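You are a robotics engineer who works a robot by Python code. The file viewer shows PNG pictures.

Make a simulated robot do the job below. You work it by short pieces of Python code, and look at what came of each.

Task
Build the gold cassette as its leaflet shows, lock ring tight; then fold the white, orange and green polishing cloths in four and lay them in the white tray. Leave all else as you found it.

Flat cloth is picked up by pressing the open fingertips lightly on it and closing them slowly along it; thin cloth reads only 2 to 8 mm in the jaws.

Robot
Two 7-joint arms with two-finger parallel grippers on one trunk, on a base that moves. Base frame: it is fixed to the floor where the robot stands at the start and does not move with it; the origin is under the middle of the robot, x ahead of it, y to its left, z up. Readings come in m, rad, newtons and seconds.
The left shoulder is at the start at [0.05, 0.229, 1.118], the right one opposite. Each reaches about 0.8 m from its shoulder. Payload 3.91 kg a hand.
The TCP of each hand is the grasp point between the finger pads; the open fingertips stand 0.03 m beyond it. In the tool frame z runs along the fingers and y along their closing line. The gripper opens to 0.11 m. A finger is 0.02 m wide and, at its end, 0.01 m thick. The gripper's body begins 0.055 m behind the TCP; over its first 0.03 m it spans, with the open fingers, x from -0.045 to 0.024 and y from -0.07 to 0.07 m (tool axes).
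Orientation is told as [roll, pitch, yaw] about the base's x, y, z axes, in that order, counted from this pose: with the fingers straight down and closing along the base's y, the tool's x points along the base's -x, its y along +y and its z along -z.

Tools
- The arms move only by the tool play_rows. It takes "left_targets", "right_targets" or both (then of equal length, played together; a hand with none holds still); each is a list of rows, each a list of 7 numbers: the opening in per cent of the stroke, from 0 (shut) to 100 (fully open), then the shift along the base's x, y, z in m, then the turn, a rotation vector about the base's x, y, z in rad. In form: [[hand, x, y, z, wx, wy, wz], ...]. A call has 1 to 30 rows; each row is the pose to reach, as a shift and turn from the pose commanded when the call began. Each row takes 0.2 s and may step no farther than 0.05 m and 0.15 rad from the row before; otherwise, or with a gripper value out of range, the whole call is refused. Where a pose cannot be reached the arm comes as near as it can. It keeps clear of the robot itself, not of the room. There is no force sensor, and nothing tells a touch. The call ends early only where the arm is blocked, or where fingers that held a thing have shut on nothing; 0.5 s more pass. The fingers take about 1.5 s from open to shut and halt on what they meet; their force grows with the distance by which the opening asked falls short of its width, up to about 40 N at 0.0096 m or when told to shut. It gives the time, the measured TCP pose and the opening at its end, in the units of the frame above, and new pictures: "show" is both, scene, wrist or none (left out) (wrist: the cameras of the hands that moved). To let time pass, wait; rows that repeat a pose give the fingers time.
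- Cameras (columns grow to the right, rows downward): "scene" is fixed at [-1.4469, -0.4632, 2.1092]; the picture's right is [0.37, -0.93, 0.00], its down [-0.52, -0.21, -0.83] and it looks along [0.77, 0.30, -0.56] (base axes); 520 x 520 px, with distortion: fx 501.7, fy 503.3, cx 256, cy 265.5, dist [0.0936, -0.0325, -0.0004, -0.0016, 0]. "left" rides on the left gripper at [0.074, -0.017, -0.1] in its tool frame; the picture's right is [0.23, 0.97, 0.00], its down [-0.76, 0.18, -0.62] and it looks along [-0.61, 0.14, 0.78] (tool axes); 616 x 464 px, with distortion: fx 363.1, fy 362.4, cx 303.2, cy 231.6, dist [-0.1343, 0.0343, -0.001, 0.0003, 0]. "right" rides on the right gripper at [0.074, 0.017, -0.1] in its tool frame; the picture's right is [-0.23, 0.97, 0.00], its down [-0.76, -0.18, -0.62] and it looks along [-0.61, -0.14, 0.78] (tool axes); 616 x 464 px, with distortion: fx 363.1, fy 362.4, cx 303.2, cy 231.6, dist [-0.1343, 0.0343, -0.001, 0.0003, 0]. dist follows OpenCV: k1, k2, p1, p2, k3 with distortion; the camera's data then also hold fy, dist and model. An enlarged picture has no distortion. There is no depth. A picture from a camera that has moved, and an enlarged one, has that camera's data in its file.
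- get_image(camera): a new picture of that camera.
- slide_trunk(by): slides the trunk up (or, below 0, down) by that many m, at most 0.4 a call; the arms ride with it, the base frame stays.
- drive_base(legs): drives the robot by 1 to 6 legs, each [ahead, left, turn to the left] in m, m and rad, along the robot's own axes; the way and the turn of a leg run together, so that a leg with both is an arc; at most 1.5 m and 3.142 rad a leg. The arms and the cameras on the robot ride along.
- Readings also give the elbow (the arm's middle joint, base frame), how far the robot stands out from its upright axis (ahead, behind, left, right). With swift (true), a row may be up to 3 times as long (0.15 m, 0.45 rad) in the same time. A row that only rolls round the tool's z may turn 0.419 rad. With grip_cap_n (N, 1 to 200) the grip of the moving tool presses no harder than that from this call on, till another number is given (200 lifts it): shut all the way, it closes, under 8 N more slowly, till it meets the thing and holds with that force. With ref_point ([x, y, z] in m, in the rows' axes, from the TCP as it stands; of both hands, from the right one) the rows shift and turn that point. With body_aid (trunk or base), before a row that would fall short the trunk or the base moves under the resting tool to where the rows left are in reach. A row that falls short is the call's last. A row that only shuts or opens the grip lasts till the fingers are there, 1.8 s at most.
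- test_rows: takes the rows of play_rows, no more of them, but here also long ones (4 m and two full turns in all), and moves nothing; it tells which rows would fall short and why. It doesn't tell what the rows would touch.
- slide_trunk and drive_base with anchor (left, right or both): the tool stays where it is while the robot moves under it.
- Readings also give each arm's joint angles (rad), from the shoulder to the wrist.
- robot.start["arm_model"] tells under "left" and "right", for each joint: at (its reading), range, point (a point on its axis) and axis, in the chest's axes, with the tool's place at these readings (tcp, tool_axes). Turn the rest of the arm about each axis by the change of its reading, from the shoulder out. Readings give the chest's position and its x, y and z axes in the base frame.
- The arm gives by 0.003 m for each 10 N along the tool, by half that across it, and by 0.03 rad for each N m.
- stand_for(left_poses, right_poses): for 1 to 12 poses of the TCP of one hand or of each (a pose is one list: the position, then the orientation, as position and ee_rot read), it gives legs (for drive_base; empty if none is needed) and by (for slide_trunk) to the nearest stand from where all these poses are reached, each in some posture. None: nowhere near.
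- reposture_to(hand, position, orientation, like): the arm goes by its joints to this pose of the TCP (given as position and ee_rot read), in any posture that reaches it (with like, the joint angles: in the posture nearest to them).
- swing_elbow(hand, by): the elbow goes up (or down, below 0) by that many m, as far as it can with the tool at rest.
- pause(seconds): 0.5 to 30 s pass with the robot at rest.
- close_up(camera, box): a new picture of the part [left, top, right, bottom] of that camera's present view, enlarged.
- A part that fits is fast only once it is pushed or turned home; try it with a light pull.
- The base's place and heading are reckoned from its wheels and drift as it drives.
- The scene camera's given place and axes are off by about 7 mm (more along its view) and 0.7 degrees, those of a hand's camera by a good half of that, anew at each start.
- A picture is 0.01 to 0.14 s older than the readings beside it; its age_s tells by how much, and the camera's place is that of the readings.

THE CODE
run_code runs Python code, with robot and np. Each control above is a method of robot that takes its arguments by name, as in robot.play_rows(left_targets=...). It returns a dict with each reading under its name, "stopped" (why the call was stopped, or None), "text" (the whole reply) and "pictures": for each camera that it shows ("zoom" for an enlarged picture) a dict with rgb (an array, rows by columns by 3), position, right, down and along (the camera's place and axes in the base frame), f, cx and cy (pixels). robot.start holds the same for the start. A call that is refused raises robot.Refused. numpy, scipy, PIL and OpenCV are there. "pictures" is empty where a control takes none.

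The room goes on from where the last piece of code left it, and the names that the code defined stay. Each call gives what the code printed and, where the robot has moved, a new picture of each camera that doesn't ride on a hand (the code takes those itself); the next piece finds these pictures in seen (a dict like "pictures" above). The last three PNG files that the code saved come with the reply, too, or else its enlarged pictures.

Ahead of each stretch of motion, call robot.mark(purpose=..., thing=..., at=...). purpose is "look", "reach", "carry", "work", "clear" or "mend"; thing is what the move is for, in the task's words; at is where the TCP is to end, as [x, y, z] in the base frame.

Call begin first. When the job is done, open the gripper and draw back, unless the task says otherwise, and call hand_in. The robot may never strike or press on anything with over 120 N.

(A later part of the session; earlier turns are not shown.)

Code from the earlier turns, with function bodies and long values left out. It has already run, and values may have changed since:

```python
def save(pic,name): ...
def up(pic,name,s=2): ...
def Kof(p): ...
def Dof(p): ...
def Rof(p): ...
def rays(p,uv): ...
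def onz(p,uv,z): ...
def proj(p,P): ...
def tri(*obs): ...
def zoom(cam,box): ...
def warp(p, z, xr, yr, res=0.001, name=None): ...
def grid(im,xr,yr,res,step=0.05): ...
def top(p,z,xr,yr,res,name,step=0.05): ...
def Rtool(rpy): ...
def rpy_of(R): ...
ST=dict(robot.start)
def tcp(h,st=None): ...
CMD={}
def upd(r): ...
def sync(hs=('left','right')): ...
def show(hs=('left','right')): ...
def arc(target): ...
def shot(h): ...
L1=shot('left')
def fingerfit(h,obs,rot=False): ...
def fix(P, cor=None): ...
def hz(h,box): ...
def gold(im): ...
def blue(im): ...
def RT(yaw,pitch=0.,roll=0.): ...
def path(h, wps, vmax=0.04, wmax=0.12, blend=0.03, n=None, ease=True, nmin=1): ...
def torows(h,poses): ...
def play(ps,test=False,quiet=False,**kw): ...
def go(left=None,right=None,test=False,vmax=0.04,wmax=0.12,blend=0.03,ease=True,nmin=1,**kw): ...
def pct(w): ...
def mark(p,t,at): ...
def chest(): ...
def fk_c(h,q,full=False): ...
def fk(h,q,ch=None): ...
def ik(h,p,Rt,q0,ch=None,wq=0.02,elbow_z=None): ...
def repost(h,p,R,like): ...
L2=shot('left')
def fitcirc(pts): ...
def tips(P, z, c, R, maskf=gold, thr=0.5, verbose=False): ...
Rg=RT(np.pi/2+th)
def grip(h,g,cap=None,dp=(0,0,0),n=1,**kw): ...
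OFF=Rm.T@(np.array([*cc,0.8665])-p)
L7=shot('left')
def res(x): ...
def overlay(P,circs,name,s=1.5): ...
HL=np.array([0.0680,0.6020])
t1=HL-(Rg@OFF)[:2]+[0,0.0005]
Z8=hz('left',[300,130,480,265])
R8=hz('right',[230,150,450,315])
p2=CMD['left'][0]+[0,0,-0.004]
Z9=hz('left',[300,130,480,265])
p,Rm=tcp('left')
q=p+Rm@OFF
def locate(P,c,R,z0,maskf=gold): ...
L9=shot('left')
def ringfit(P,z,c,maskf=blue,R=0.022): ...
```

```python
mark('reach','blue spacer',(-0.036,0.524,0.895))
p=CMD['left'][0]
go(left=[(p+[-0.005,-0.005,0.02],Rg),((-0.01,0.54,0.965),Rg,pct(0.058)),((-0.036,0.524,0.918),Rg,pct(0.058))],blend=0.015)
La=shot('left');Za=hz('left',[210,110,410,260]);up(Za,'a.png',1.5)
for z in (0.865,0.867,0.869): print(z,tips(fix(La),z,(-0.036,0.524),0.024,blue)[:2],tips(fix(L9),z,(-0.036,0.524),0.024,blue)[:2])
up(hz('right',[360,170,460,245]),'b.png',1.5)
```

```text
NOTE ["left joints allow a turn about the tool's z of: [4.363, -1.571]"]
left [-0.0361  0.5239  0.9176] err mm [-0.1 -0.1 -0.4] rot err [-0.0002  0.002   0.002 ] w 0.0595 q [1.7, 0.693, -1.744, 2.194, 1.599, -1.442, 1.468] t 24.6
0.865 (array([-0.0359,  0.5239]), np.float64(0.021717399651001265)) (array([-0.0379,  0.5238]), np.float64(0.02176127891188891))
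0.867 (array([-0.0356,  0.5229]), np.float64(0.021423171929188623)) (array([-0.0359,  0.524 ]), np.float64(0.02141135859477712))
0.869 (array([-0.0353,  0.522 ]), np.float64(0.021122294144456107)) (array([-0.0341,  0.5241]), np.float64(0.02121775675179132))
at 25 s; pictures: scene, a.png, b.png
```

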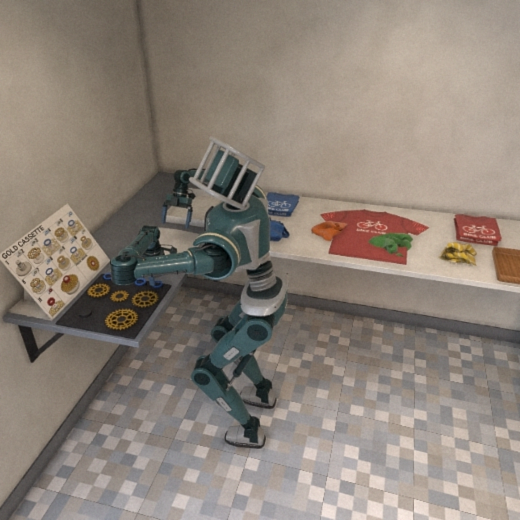

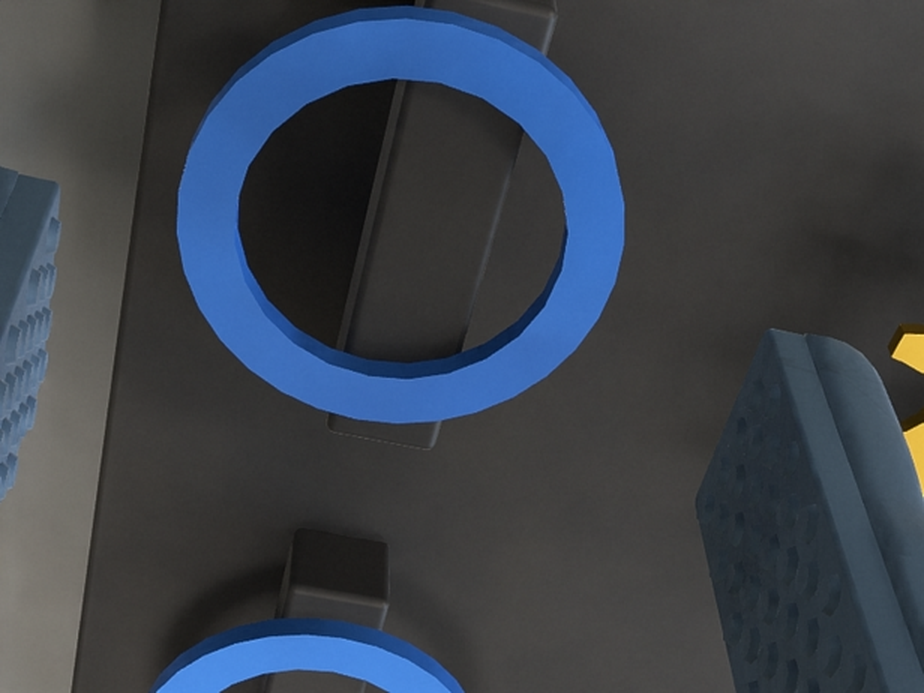

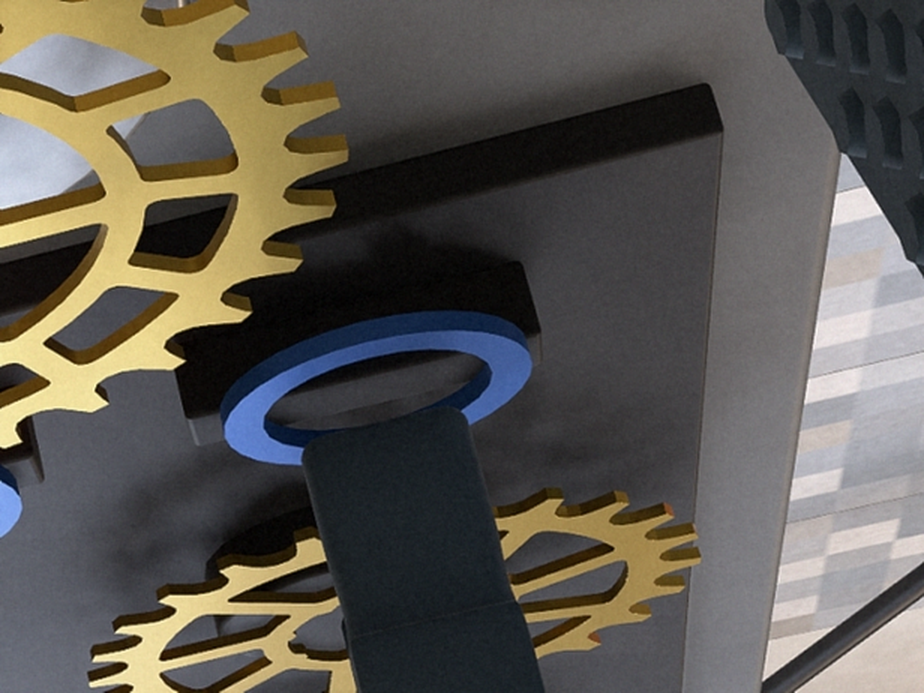

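```python
def pick_across(c,ztcp,Rg_,thing,cap=12):
    mark('reach',thing,(*c,ztcp))
    ps=path('left',[((*c,ztcp+0.012),Rg_),((*c,ztcp),Rg_)],vmax=0.018,blend=0.004)
    ps.append((ps[-1][0],ps[-1][1],0))
    play({'left':ps},grip_cap_n=cap)
def held(R,maskf,z0=0.027):
    P=shot('left');p,Rm=tcp('left');q=p+Rm@np.array([0,0,z0]);cc,rr,_=tips(fix(P),q[2],q[:2],R+0.002,maskf);o=Rm.T@(np.array([*cc,q[2]])-p);print('held offset',o,'r',rr);return o,P
pick_across((-0.0357,0.5231),0.8932,Rg,'blue spacer')
o,P=held(0.0215,blue,0.0265);up(P,'a.png',1.5)
HL=np.array([0.0683,0.6015])
assert 0.040<ST['left_width']<0.045
mark('carry','blue spacer',(*HL,0.913))
p=CMD['left'][0];t=HL-(Rg@o)[:2]
go(left=[(p+[0.004,0.003,0.05],Rg),((t[0]-0.035,t[1]-0.025,0.972),Rg),((*t,0.966),Rg),((*t,0.951),Rg)],blend=0.012,vmax=0.035)
o,P=held(0.0215,blue,0.0265)
Z=hz('left',[230,140,400,268]);p,Rm=tcp('left');q=p+Rm@o
overlay(fix(Z),[((*q,0.0215),(0,255,0)),((*q[:2],0.9163,0.0113),(255,0,0))],'b.png');up(hz('right',[280,160,400,250]),'c.png',1.5)
```

```text
NOTE ["left joints allow a turn about the tool's z of: [4.363, -1.396]"]
left [-0.0353  0.5225  0.8929] err mm [ 0.4 -0.6 -0.3] rot err [-0.0022  0.0018  0.002 ] w 0.0424 q [1.66, 0.682, -1.796, 2.19, 1.529, -1.395, 1.48] t 26.9
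held offset [-0.0017 -0.0003  0.0265] r 0.020687792274407545
NOTE ["left joints allow a turn about the tool's z of: [4.363, -1.571]"]
left [0.0688 0.5997 0.9513] err mm [ 0.6051 -0.059   0.3   ] rot err [-0.0004  0.004   0.003 ] w 0.0423 q [1.737, 0.286, -1.679, 1.752, 1.716, -1.485, 1.429] t 28.9
held offset [0.0179 0.0067 0.0265] r 0.0031848894092364197
at 29 s; pictures: scene, a.png, b.png, c.png
```

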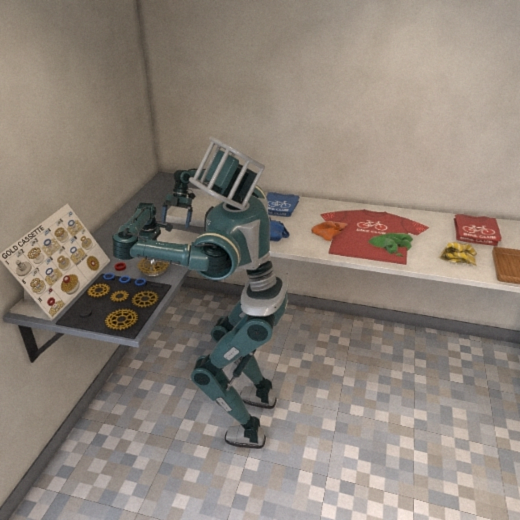

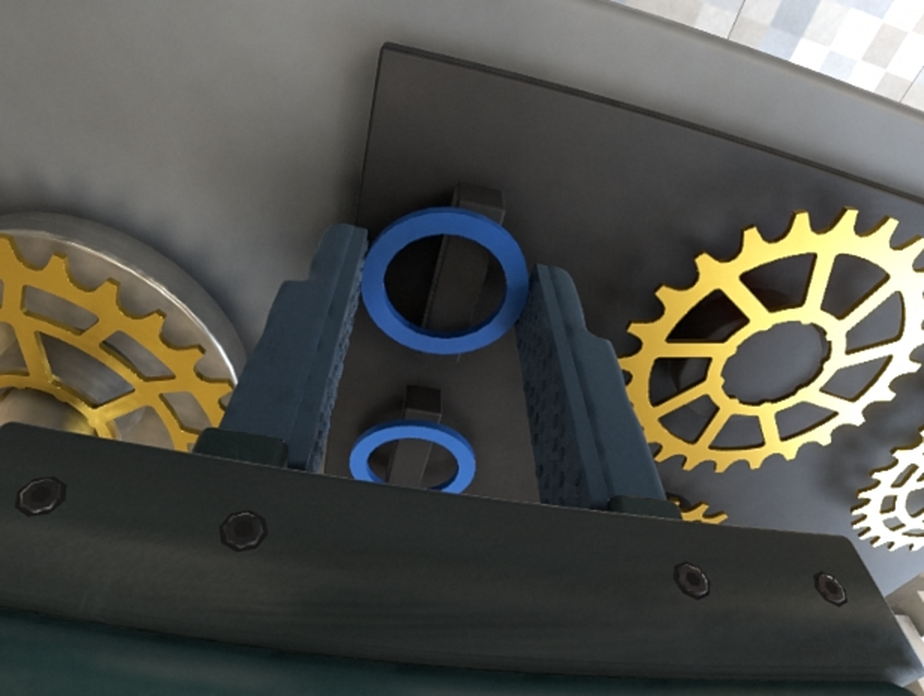

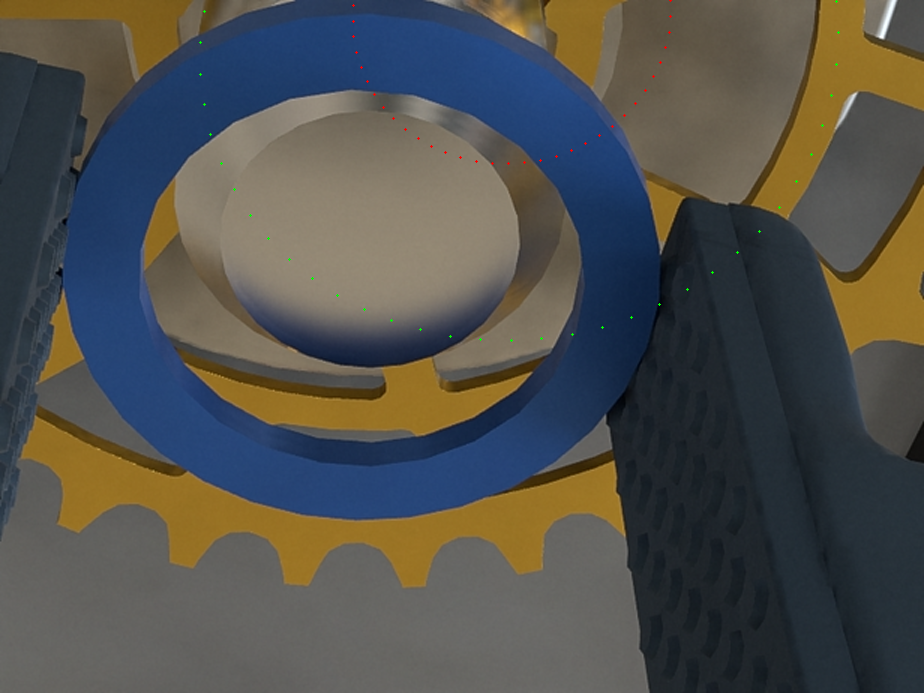

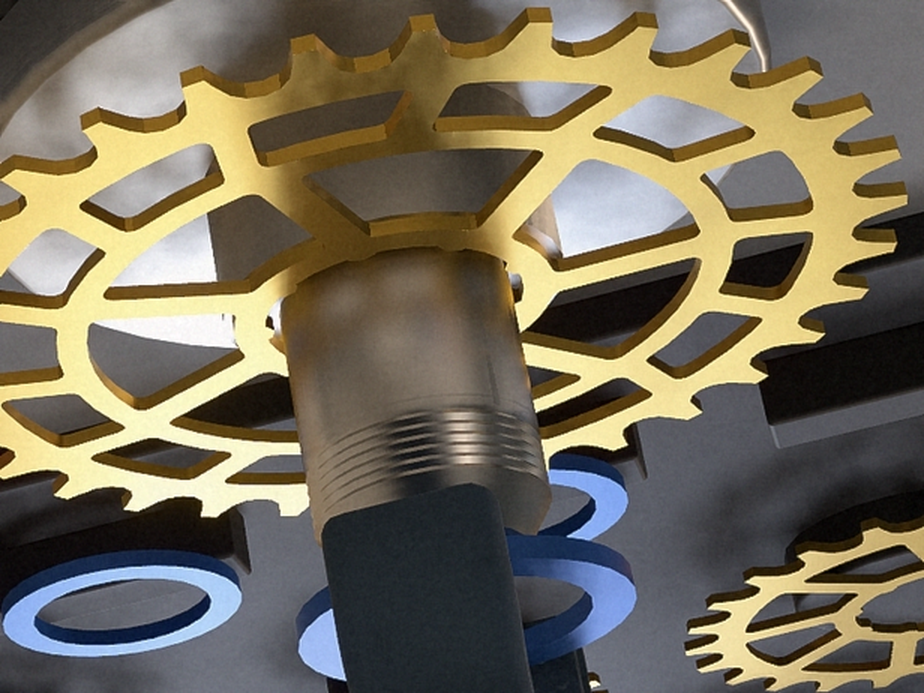

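```python
def circ3(P,uv,R,z0):
    Q=fix(P);z=z0;uv=np.array(uv,float)/1.5
    cc,rr=fitcirc(onz(Q,uv,z)[:,:2]);z=Q['position'][2]-(Q['position'][2]-z)*R/rr;c2,r2=fitcirc(onz(Q,uv,z)[:,:2]);return np.array([*cc,z0,rr]),np.array([*c2,z])
print('bore',circ3(Z,[(360,90),(141,290),(582,270),(365,465)],0.0158,0.9248))
print('outer',circ3(Z,[(65,270),(660,270),(360,519),(360,10)],0.0213,0.9248))
print('post',circ3(Z,[(222,240),(520,238),(370,110),(370,366)],0.0113,0.9163))
print(tcp('left')[0],CMD['left'][0])
```

```text
bore (array([0.0684, 0.6009, 0.9248, 0.0161]), array([0.0689, 0.5993, 0.9274]))
outer (array([0.0684, 0.6007, 0.9248, 0.0217]), array([0.0689, 0.5992, 0.9272]))
post (array([0.0674, 0.6018, 0.9163, 0.0115]), array([0.0678, 0.6008, 0.918 ]))
[0.0688 0.5997 0.9513] [0.0682 0.5998 0.951 ]
at 29 s; pictures: none, as the robot has not moved
```

```python
HL=np.array([0.0677,0.6023])
t=CMD['left'][0][:2]+[-0.0005,0.0017]
go(left=[((*t,0.946),Rg),((*t,0.9132),Rg)],vmax=0.011,blend=0.002)
Z=hz('left',[230,140,400,268]);up(Z,'a.png',1.5);up(hz('right',[280,160,400,250]),'b.png',1.5)
```

```text
NOTE ["left joints allow a turn about the tool's z of: [4.363, -1.571]"]
left [0.0677 0.6007 0.9129] err mm [ 0.0051 -0.759  -0.3   ] rot err [0.0016 0.0042 0.003 ] w 0.0423 q [1.684, 0.283, -1.744, 1.752, 1.653, -1.415, 1.433] t 30.3
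at 30 s; pictures: scene, a.png, b.png
```

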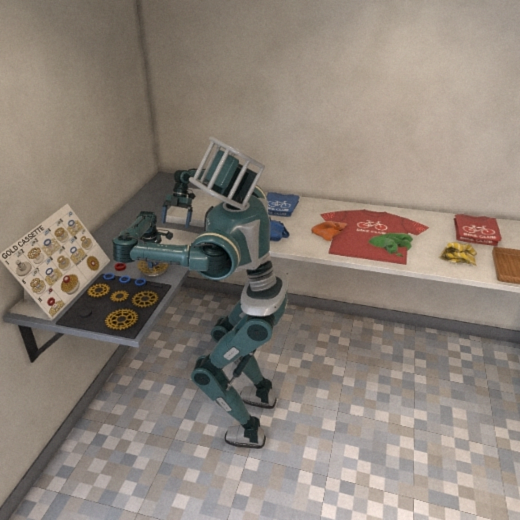

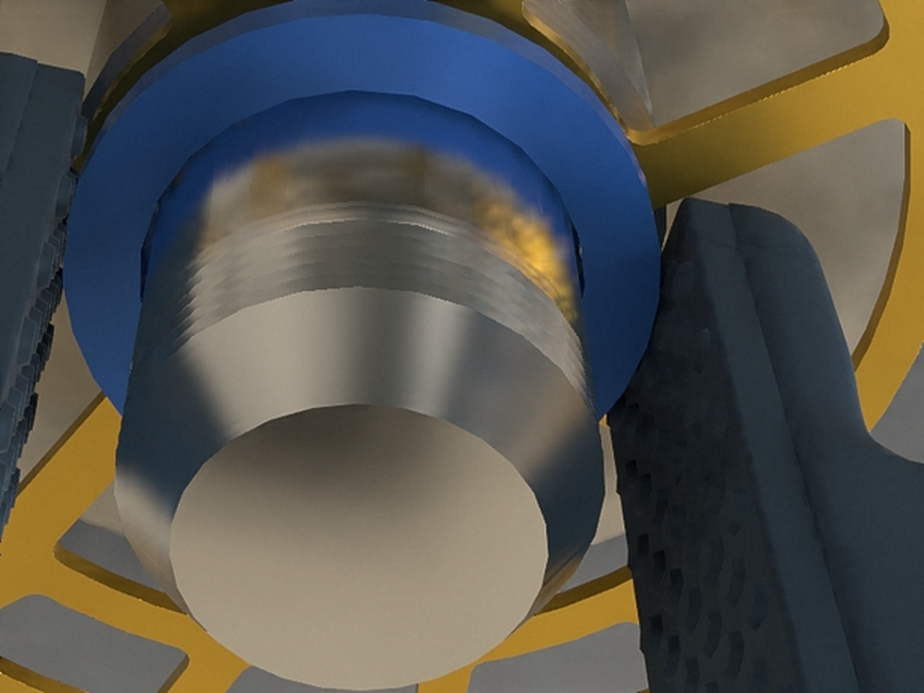

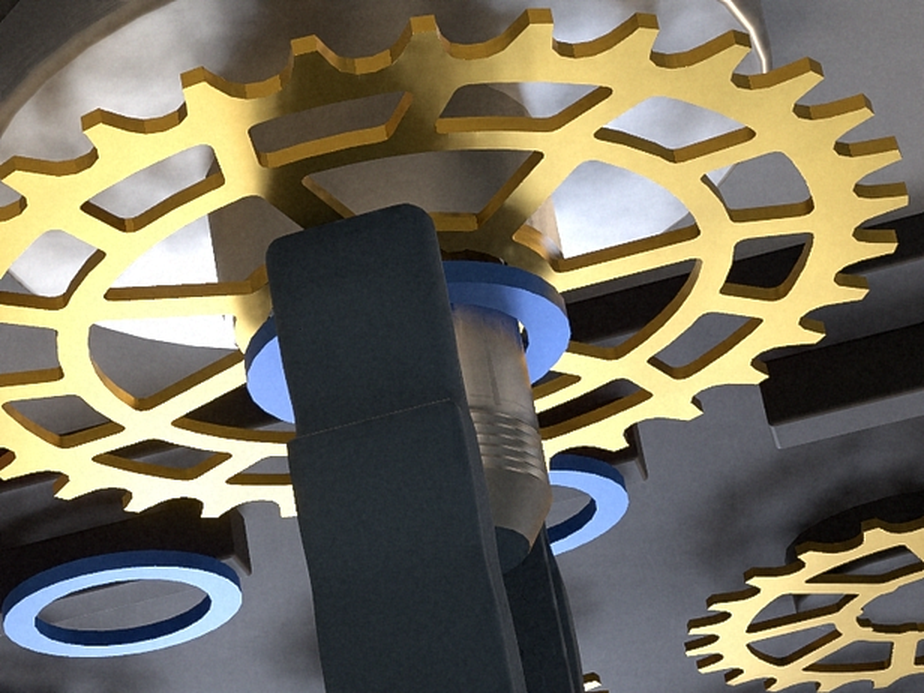

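```python
HL=np.array([0.0677,0.6016])
p2=CMD['left'][0]+[0,-0.0008,-0.002]
mark('clear','blue spacer',p2)
play({'left':[(p2,Rg,0),(p2,Rg,pct(0.058))]})
up(hz('right',[280,160,400,250]),'b.png',1.5)
cc,rr,pts=tips(fix(L1),0.8665,(-0.278,0.534),0.06);a=np.arctan2(*(pts-cc).T[::-1]);ph=np.degrees(np.angle(np.exp(28j*a).mean())/28);print(cc,rr,ph)
cc,rr,pts=tips(fix(L2),0.8665,(-0.278,0.534),0.06);a=np.arctan2(*(pts-cc).T[::-1]);print(cc,rr,np.degrees(np.angle(np.exp(28j*a).mean())/28))
```

```text
NOTE ["left joints allow a turn about the tool's z of: [4.363, -1.571]"]
left [0.0685 0.6009 0.9122] err mm [0.8051 0.241  1.    ] rot err [0.0018 0.0022 0.002 ] w 0.0582 q [1.682, 0.281, -1.744, 1.751, 1.649, -1.414, 1.433] t 31.0
[-0.2761  0.5312] 0.060296410473936746 4.202186149202922
[-0.2761  0.5317] 0.06007741841319324 3.641415995848385
at 31 s; pictures: scene, b.png
```

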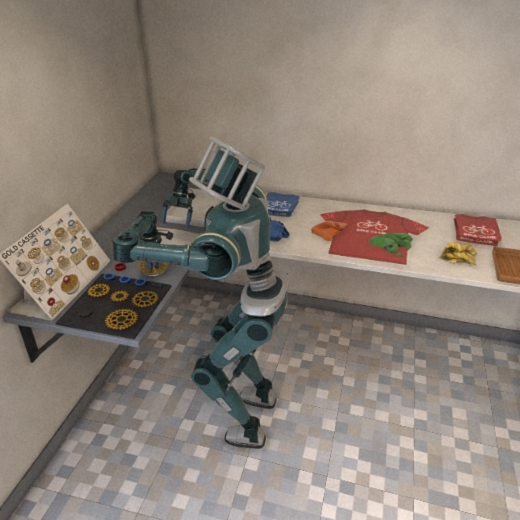

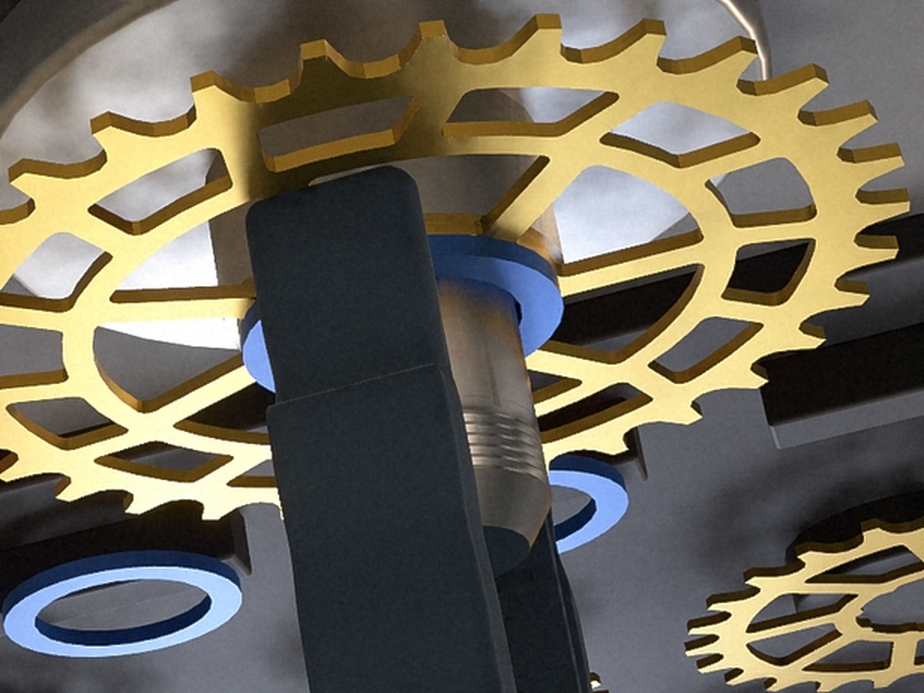

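```python
th=np.radians(10.3);c2=np.array([-0.2761,0.5315]);g2=c2+0.0363*np.array([np.cos(th),np.sin(th)]);R2=RT(np.pi/2+th)
mark('reach','second gold sprocket',(*g2,0.895))
p=CMD['left'][0]
go(left=[(p+[0,0,0.055],Rg),(p+[-0.06,-0.012,0.06],Rg,pct(0.061)),((g2[0]+0.04,g2[1]+0.008,0.945),R2,pct(0.061)),((*g2,0.915),R2,pct(0.061))],blend=0.012)
La=shot('left');up(La,'a.png',1.5)
cc,rr,pts=tips(fix(La),0.8665,c2,0.06);a=np.arctan2(*(pts-cc).T[::-1]);print(cc,rr,np.degrees(np.angle(np.exp(28j*a).mean())/28))
up(hz('right',[280,160,400,250]),'b.png',1.5)
```

```text
NOTE ["left joints allow a turn about the tool's z of: [3.84, -2.094]"]
left [-0.2405  0.5375  0.9146] err mm [-0.115  -0.4905 -0.4   ] rot err [ 0.0046 -0.0032 -0.0036] w 0.0614 q [1.709, 1.274, -1.773, 2.079, 1.573, -1.485, 0.85] t 33.8
[-0.2757  0.5322] 0.05950859635090791 3.419004571626166
at 34 s; pictures: scene, a.png, b.png
```

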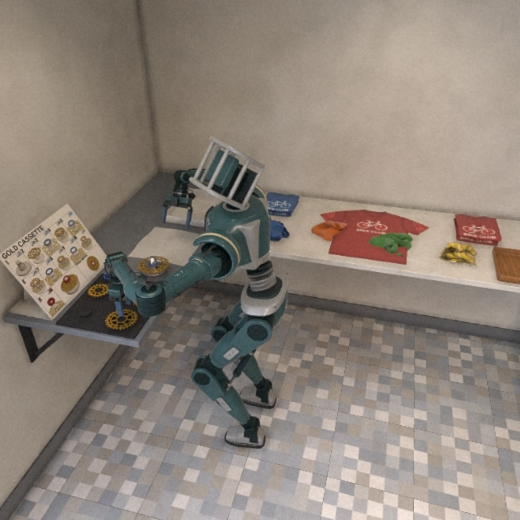

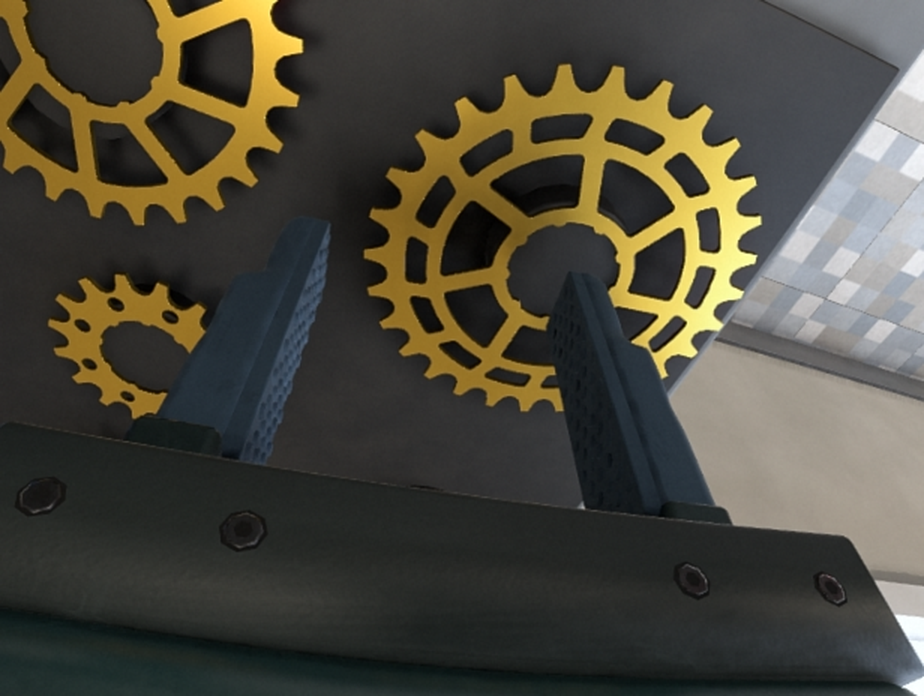

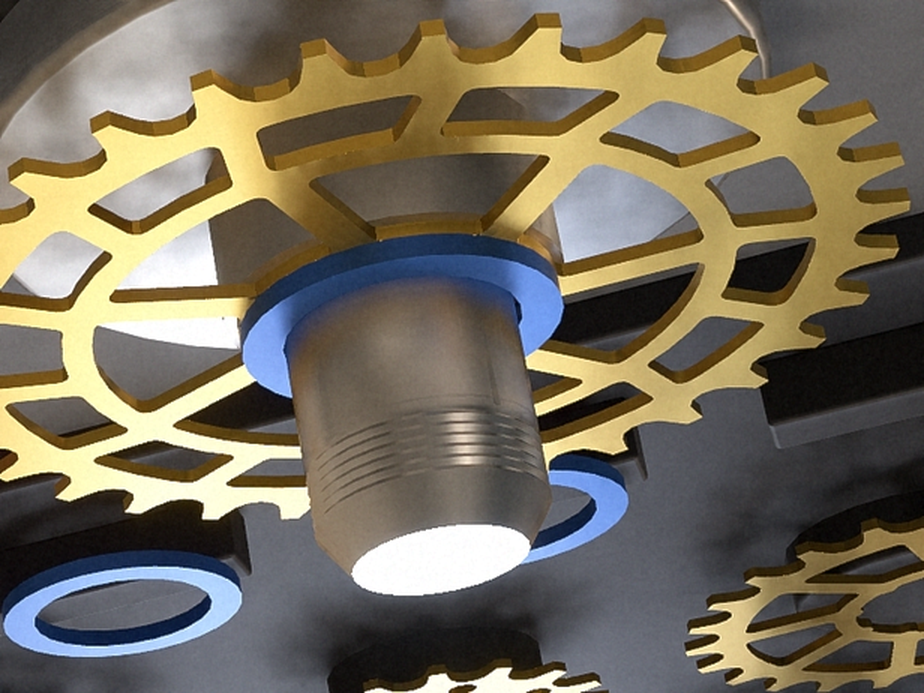

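```python
th=np.radians(9.9);c2=np.array([-0.2757,0.5322]);g2=c2+0.0360*np.array([np.cos(th),np.sin(th)]);R2=RT(np.pi/2+th)
go(left=[((*g2,0.905),R2),((*g2,0.8943),R2)],vmax=0.014,blend=0.003)
ez=tcp('left')[0][2]-0.8943
if 0.0005<ez<0.0022:
    mark('work','second gold sprocket',(*g2,0.895)); grip('left',0,cap=12)
La=shot('left');up(La,'a.png',1.5)
cc,rr,pts=tips(fix(La),0.8665,c2,0.06);print(cc,rr)
```

```text
NOTE ["left joints allow a turn about the tool's z of: [3.84, -2.094]"]
left [-0.2407  0.538   0.8962] err mm [-0.4639 -0.3894  1.9   ] rot err [0.0039 0.0007 0.0034] w 0.0614 q [1.667, 1.267, -1.789, 2.07, 1.534, -1.443, 0.853] t 34.6
NOTE ["left joints allow a turn about the tool's z of: [3.84, -2.094]"]
left [-0.2414  0.5384  0.8961] err mm [-1.1639  0.0106  1.8   ] rot err [-0.0016  0.0089  0.0014] w 0.0439 q [1.667, 1.26, -1.789, 2.066, 1.531, -1.452, 0.853] t 36.3
[-0.2756  0.5323] 0.059456340810128114
at 36 s; pictures: scene, a.png
```

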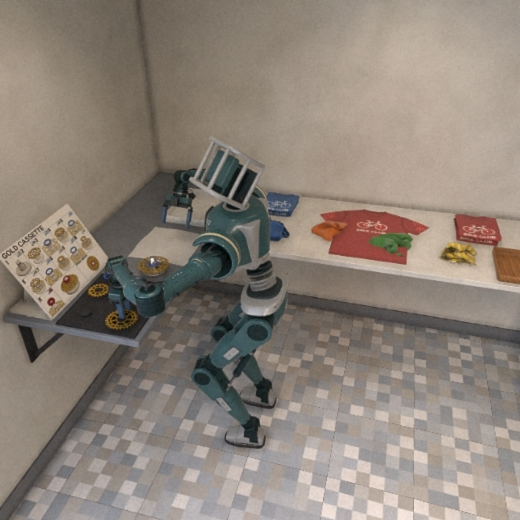

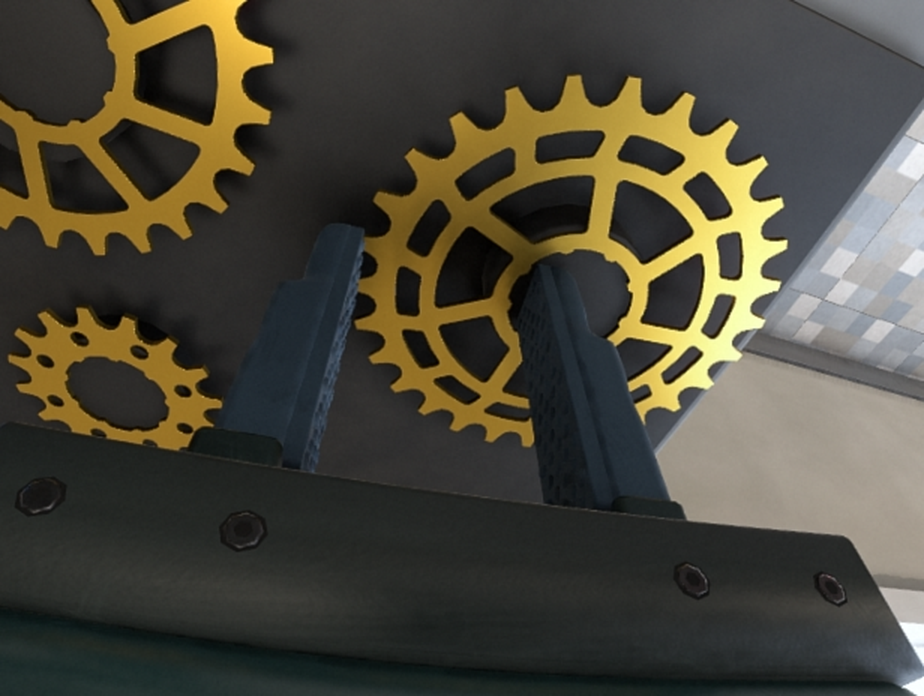

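```python
mark('carry','second gold sprocket',(0.103,0.608,0.949))
go(left=[((*(g2+[0.003,0.001]),0.922),R2)],vmax=0.012)
La=shot('left');up(La,'a.png',1.5);up(hz('left',[190,130,440,300]),'b.png',1.5)
p,Rm=tcp('left');q,_=locate(La,c2,0.0594,p[2]-0.029);OFF2=Rm.T@(q-p);print(OFF2)
```

```text
NOTE ["left joints allow a turn about the tool's z of: [3.84, -2.094]"]
left [-0.2372  0.5392  0.9223] err mm [ 0.0361 -0.1894  0.3   ] rot err [0.     0.     0.0014] w 0.0437 q [1.705, 1.262, -1.744, 2.077, 1.585, -1.511, 0.859] t 37.6
[0.     0.0342 0.0299]
at 38 s; pictures: scene, a.png, b.png
```

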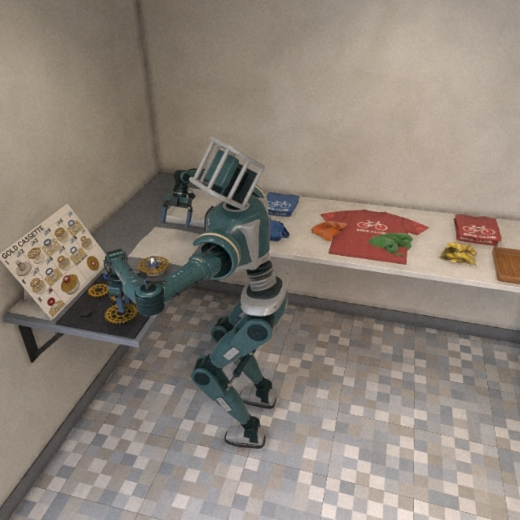

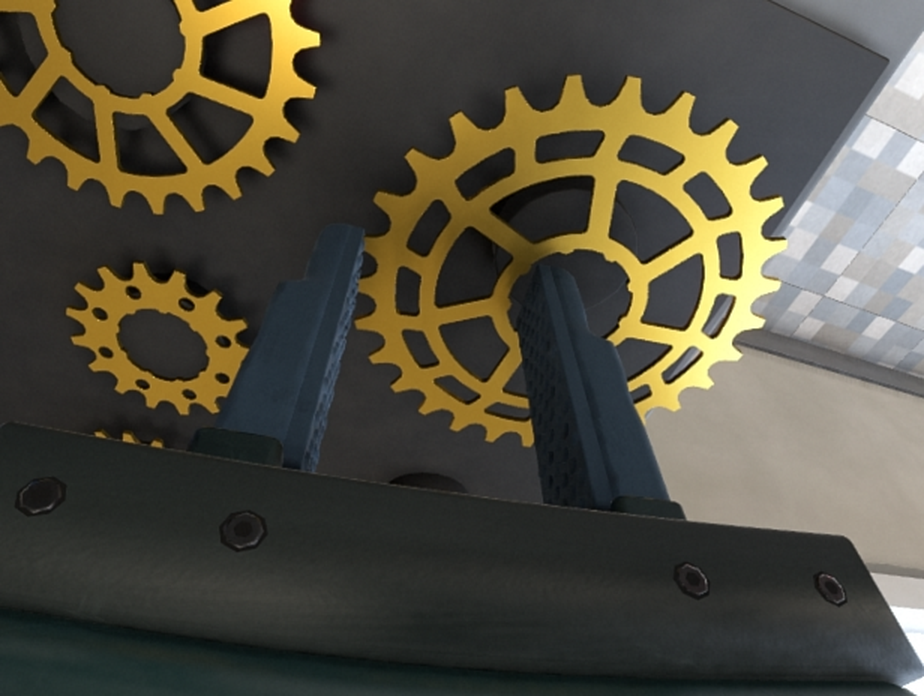

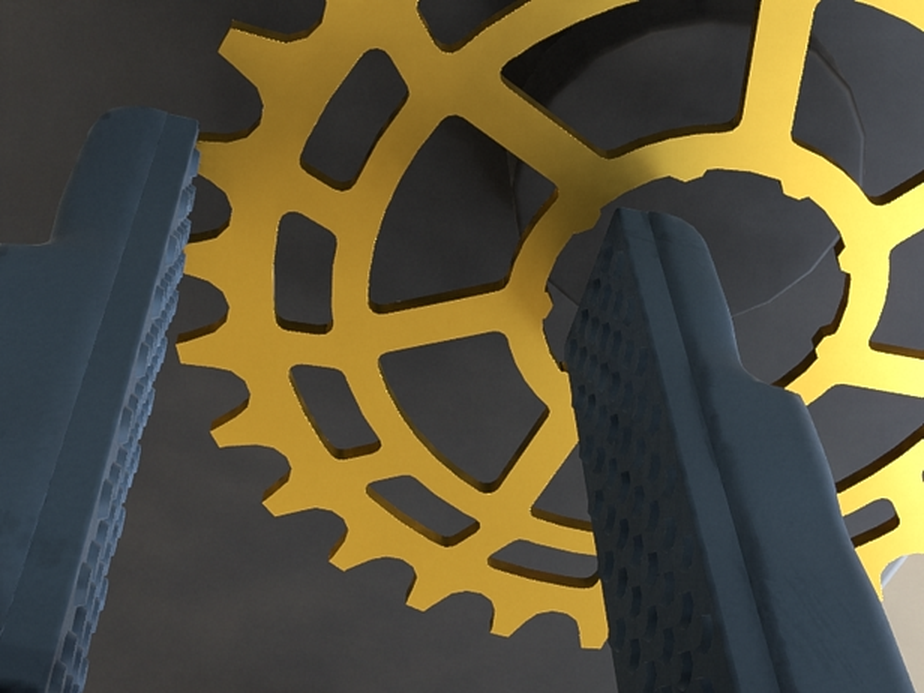

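```python
HL=np.array([0.0680,0.6016]);t=HL-(R2@OFF2)[:2]
go(left=[((-0.18,0.55,0.962),R2),((t[0]-0.03,t[1]-0.006,0.967),R2),((*t,0.962),R2),((*t,0.9488),R2)],vmax=0.03,blend=0.008)
Z=hz('left',[290,130,470,265]);p,Rm=tcp('left');q=p+Rm@OFF2;print(q)
overlay(fix(Z),[((*q,0.0165),(0,255,0)),((*q[:2],0.9163,0.0114),(255,0,0))],'a.png');up(hz('right',[230,130,450,295]),'b.png',1.5)
```

```text
NOTE ["left joints allow a turn about the tool's z of: [4.363, -2.094]"]
left [0.1026 0.6073 0.9486] err mm [ 0.8851 -0.1891 -0.2   ] rot err [0.0032 0.0046 0.0014] w 0.0437 q [1.731, 0.175, -1.682, 1.651, 1.719, -1.48, 1.51] t 40.7
[0.0688 0.6015 0.9189]
at 41 s; pictures: scene, a.png, b.png
```

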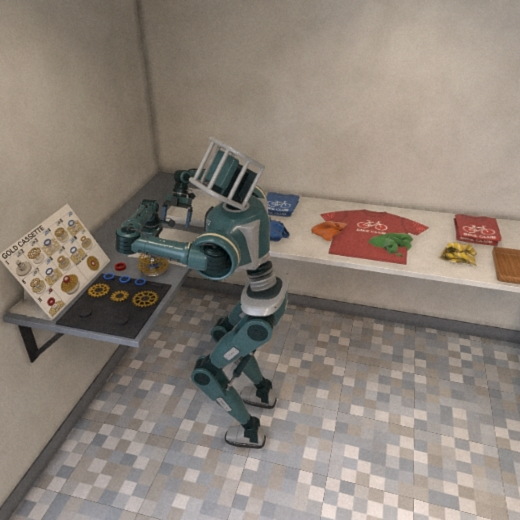

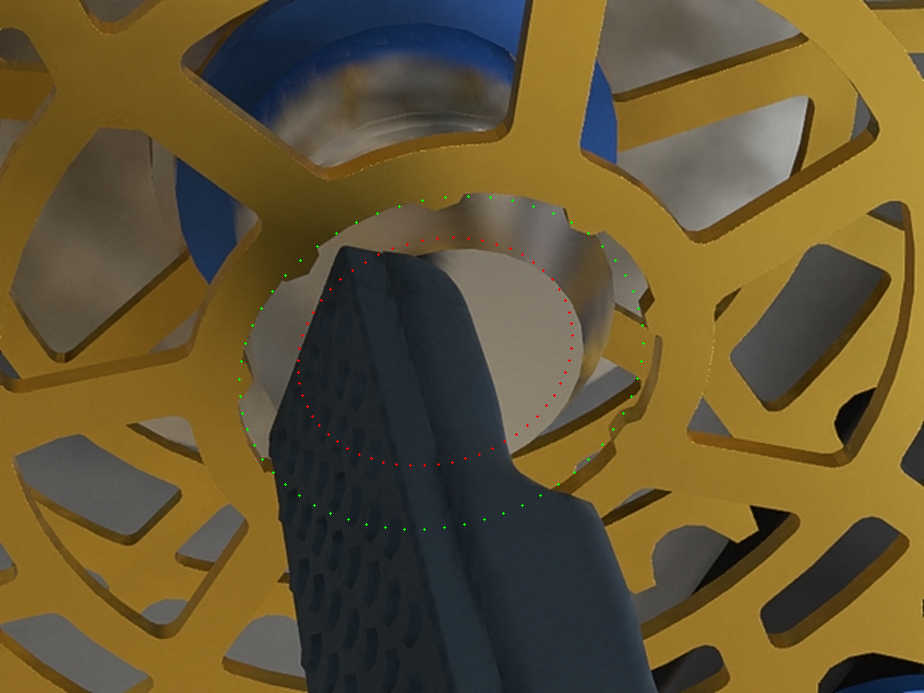

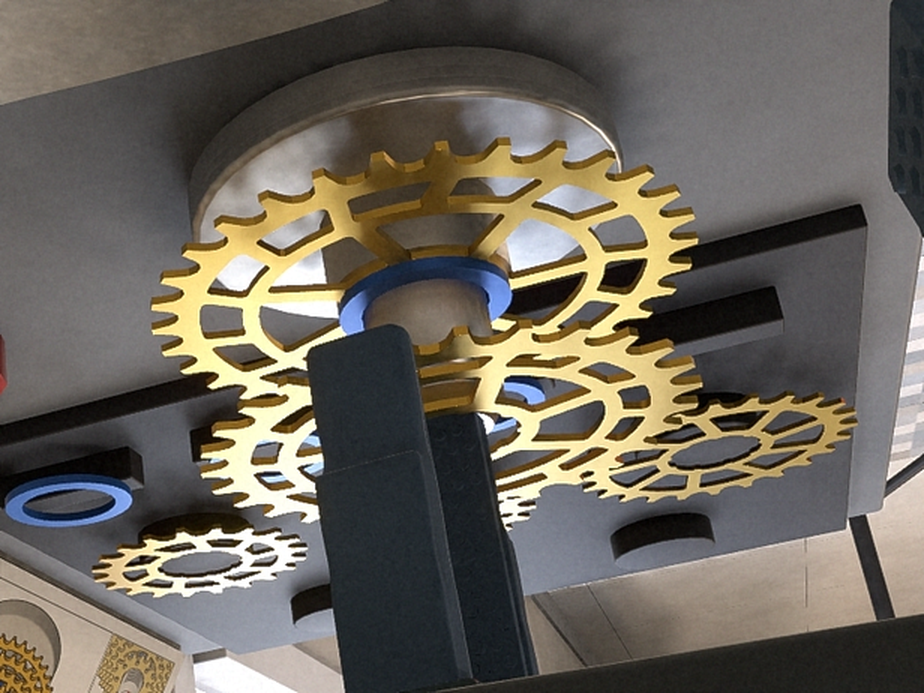

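```python
mark('clear','second gold sprocket',CMD['left'][0])
grip('left',pct(0.056))
up(hz('right',[280,160,400,250]),'a.png',1.5)
La=shot('left');up(La,'b.png',1.5);q=locate(La,HL,0.0673,0.881)[0];print('s1',q)
```

```text
NOTE ["left joints allow a turn about the tool's z of: [4.363, -2.094]"]
left [0.1015 0.6071 0.9486] err mm [-0.2149 -0.3891 -0.2   ] rot err [0.0032 0.0046 0.0014] w 0.0556 q [1.731, 0.178, -1.682, 1.655, 1.719, -1.48, 1.511] t 41.3
s1 [0.0672 0.601  0.8813]
at 41 s; pictures: scene, a.png, b.png
```

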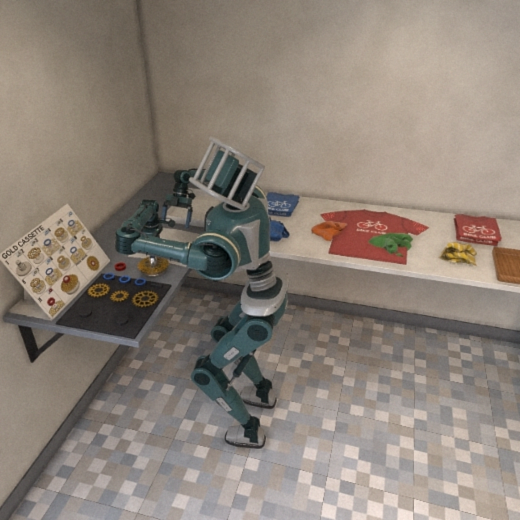

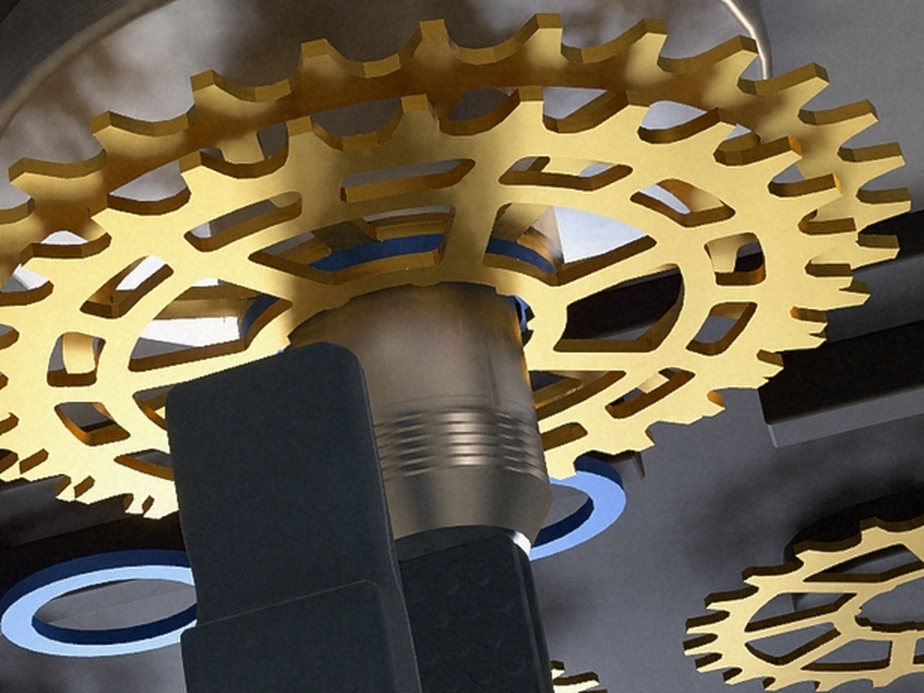

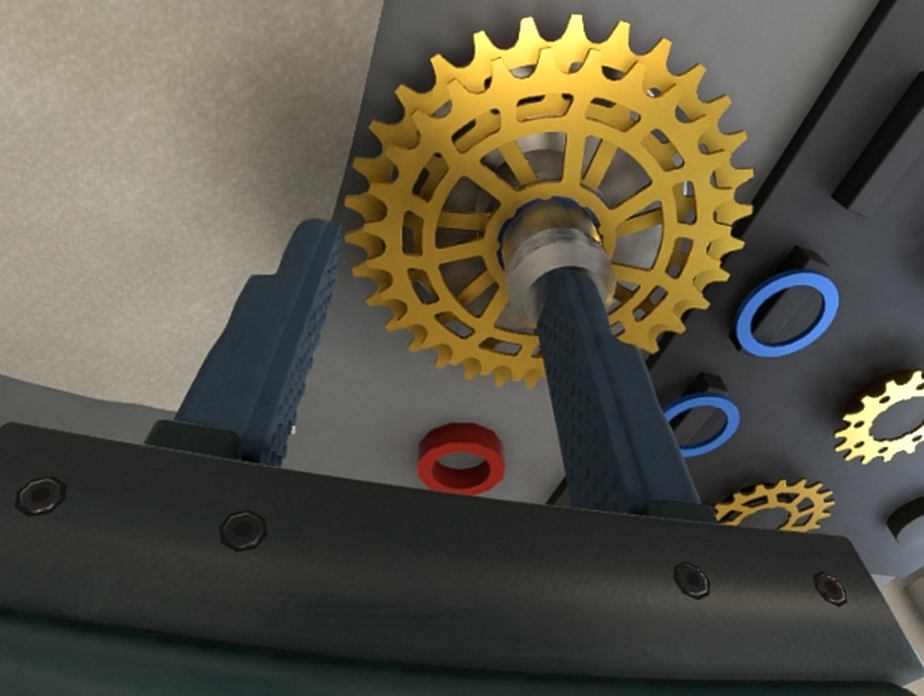

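```python
def blue(im):
    im=im.astype(float); return np.clip(((im[...,2]-im[...,1])/(im[...,2]+10)-0.2)/0.16,0,1)*(im[...,2]>55)
print(tips(fix(La),0.8655,(-0.047,0.596),0.024,blue)[:2],tips(fix(La),0.8655,(-0.054,0.666),0.024,blue)[:2])
def fetch_spacer(c,rise):
    mark('reach','blue spacer',(*c,0.893))
    p,Rc=CMD['left']
    ps=path('left',[(p+[-0.003,0,rise],Rc),((c[0]+0.03,c[1]+(p[1]-c[1])*0.25,0.966),Rg,pct(0.056)),((*c,0.935),Rg,pct(0.056)),((*c,0.8935),Rg)],vmax=0.033,blend=0.01)
    ps.append((ps[-1][0],ps[-1][1],0))
    play({'left':ps},grip_cap_n=12)
    o,P=held(0.0215,blue,0.028);up(P,'a.png',1.5);return o
def to_post(o,thing,zend,Rh=None,zh=0.951):
    Rh=Rg if Rh is None else Rh
    mark('carry',thing,(*HL,zend))
    p=CMD['left'][0];t=HL-(Rh@o)[:2];d=(p[:2]-t)/np.linalg.norm(p[:2]-t)
    go(left=[(p+[0,0,0.05],None),((*(p[:2]-0.25*(p[:2]-t)),0.968),Rh),((*(t+0.02*d),0.972),Rh),((*t,0.964),Rh),((*t,zh),Rh)],blend=0.01,vmax=0.035)
o=fetch_spacer((-0.0474,0.596),0.016)
assert 0.040<ST['left_width']<0.045 and abs(o[0])<0.004
HL=np.array([0.0677,0.6016])
to_post(o,'blue spacer',0.918)
Z=hz('left',[230,140,400,268]);p,Rm=tcp('left');q=p+Rm@o
overlay(fix(Z),[((*q,0.0215),(0,255,0)),((*q[:2],0.9170,0.0114),(255,0,0))],'b.png');up(hz('right',[280,160,400,250]),'c.png',1.5)
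```

```text
(array([-0.0482,  0.5975]), np.float64(0.02265398145309167)) (array([-0.0538,  0.6681]), np.float64(0.02328884730673562))
NOTE ["left joints allow a turn about the tool's z of: [4.189, -1.745]"]
left [-0.0477  0.5958  0.893 ] err mm [-0.3 -0.2 -0.5] rot err [ 0.0007  0.0031 -0.002 ] w 0.0425 q [1.651, 0.632, -1.778, 1.918, 1.574, -1.4, 1.253] t 44.6
held offset [-0.0016 -0.0001  0.028 ] r 0.02243329932560107
NOTE ["left joints allow a turn about the tool's z of: [4.363, -1.571]"]
left [0.0686 0.5998 0.9513] err mm [ 0.8107 -0.1574  0.3   ] rot err [ 0.0025  0.0053 -0.    ] w 0.0425 q [1.738, 0.286, -1.681, 1.752, 1.714, -1.485, 1.426] t 46.4
at 46 s; pictures: scene, a.png, b.png, c.png
```

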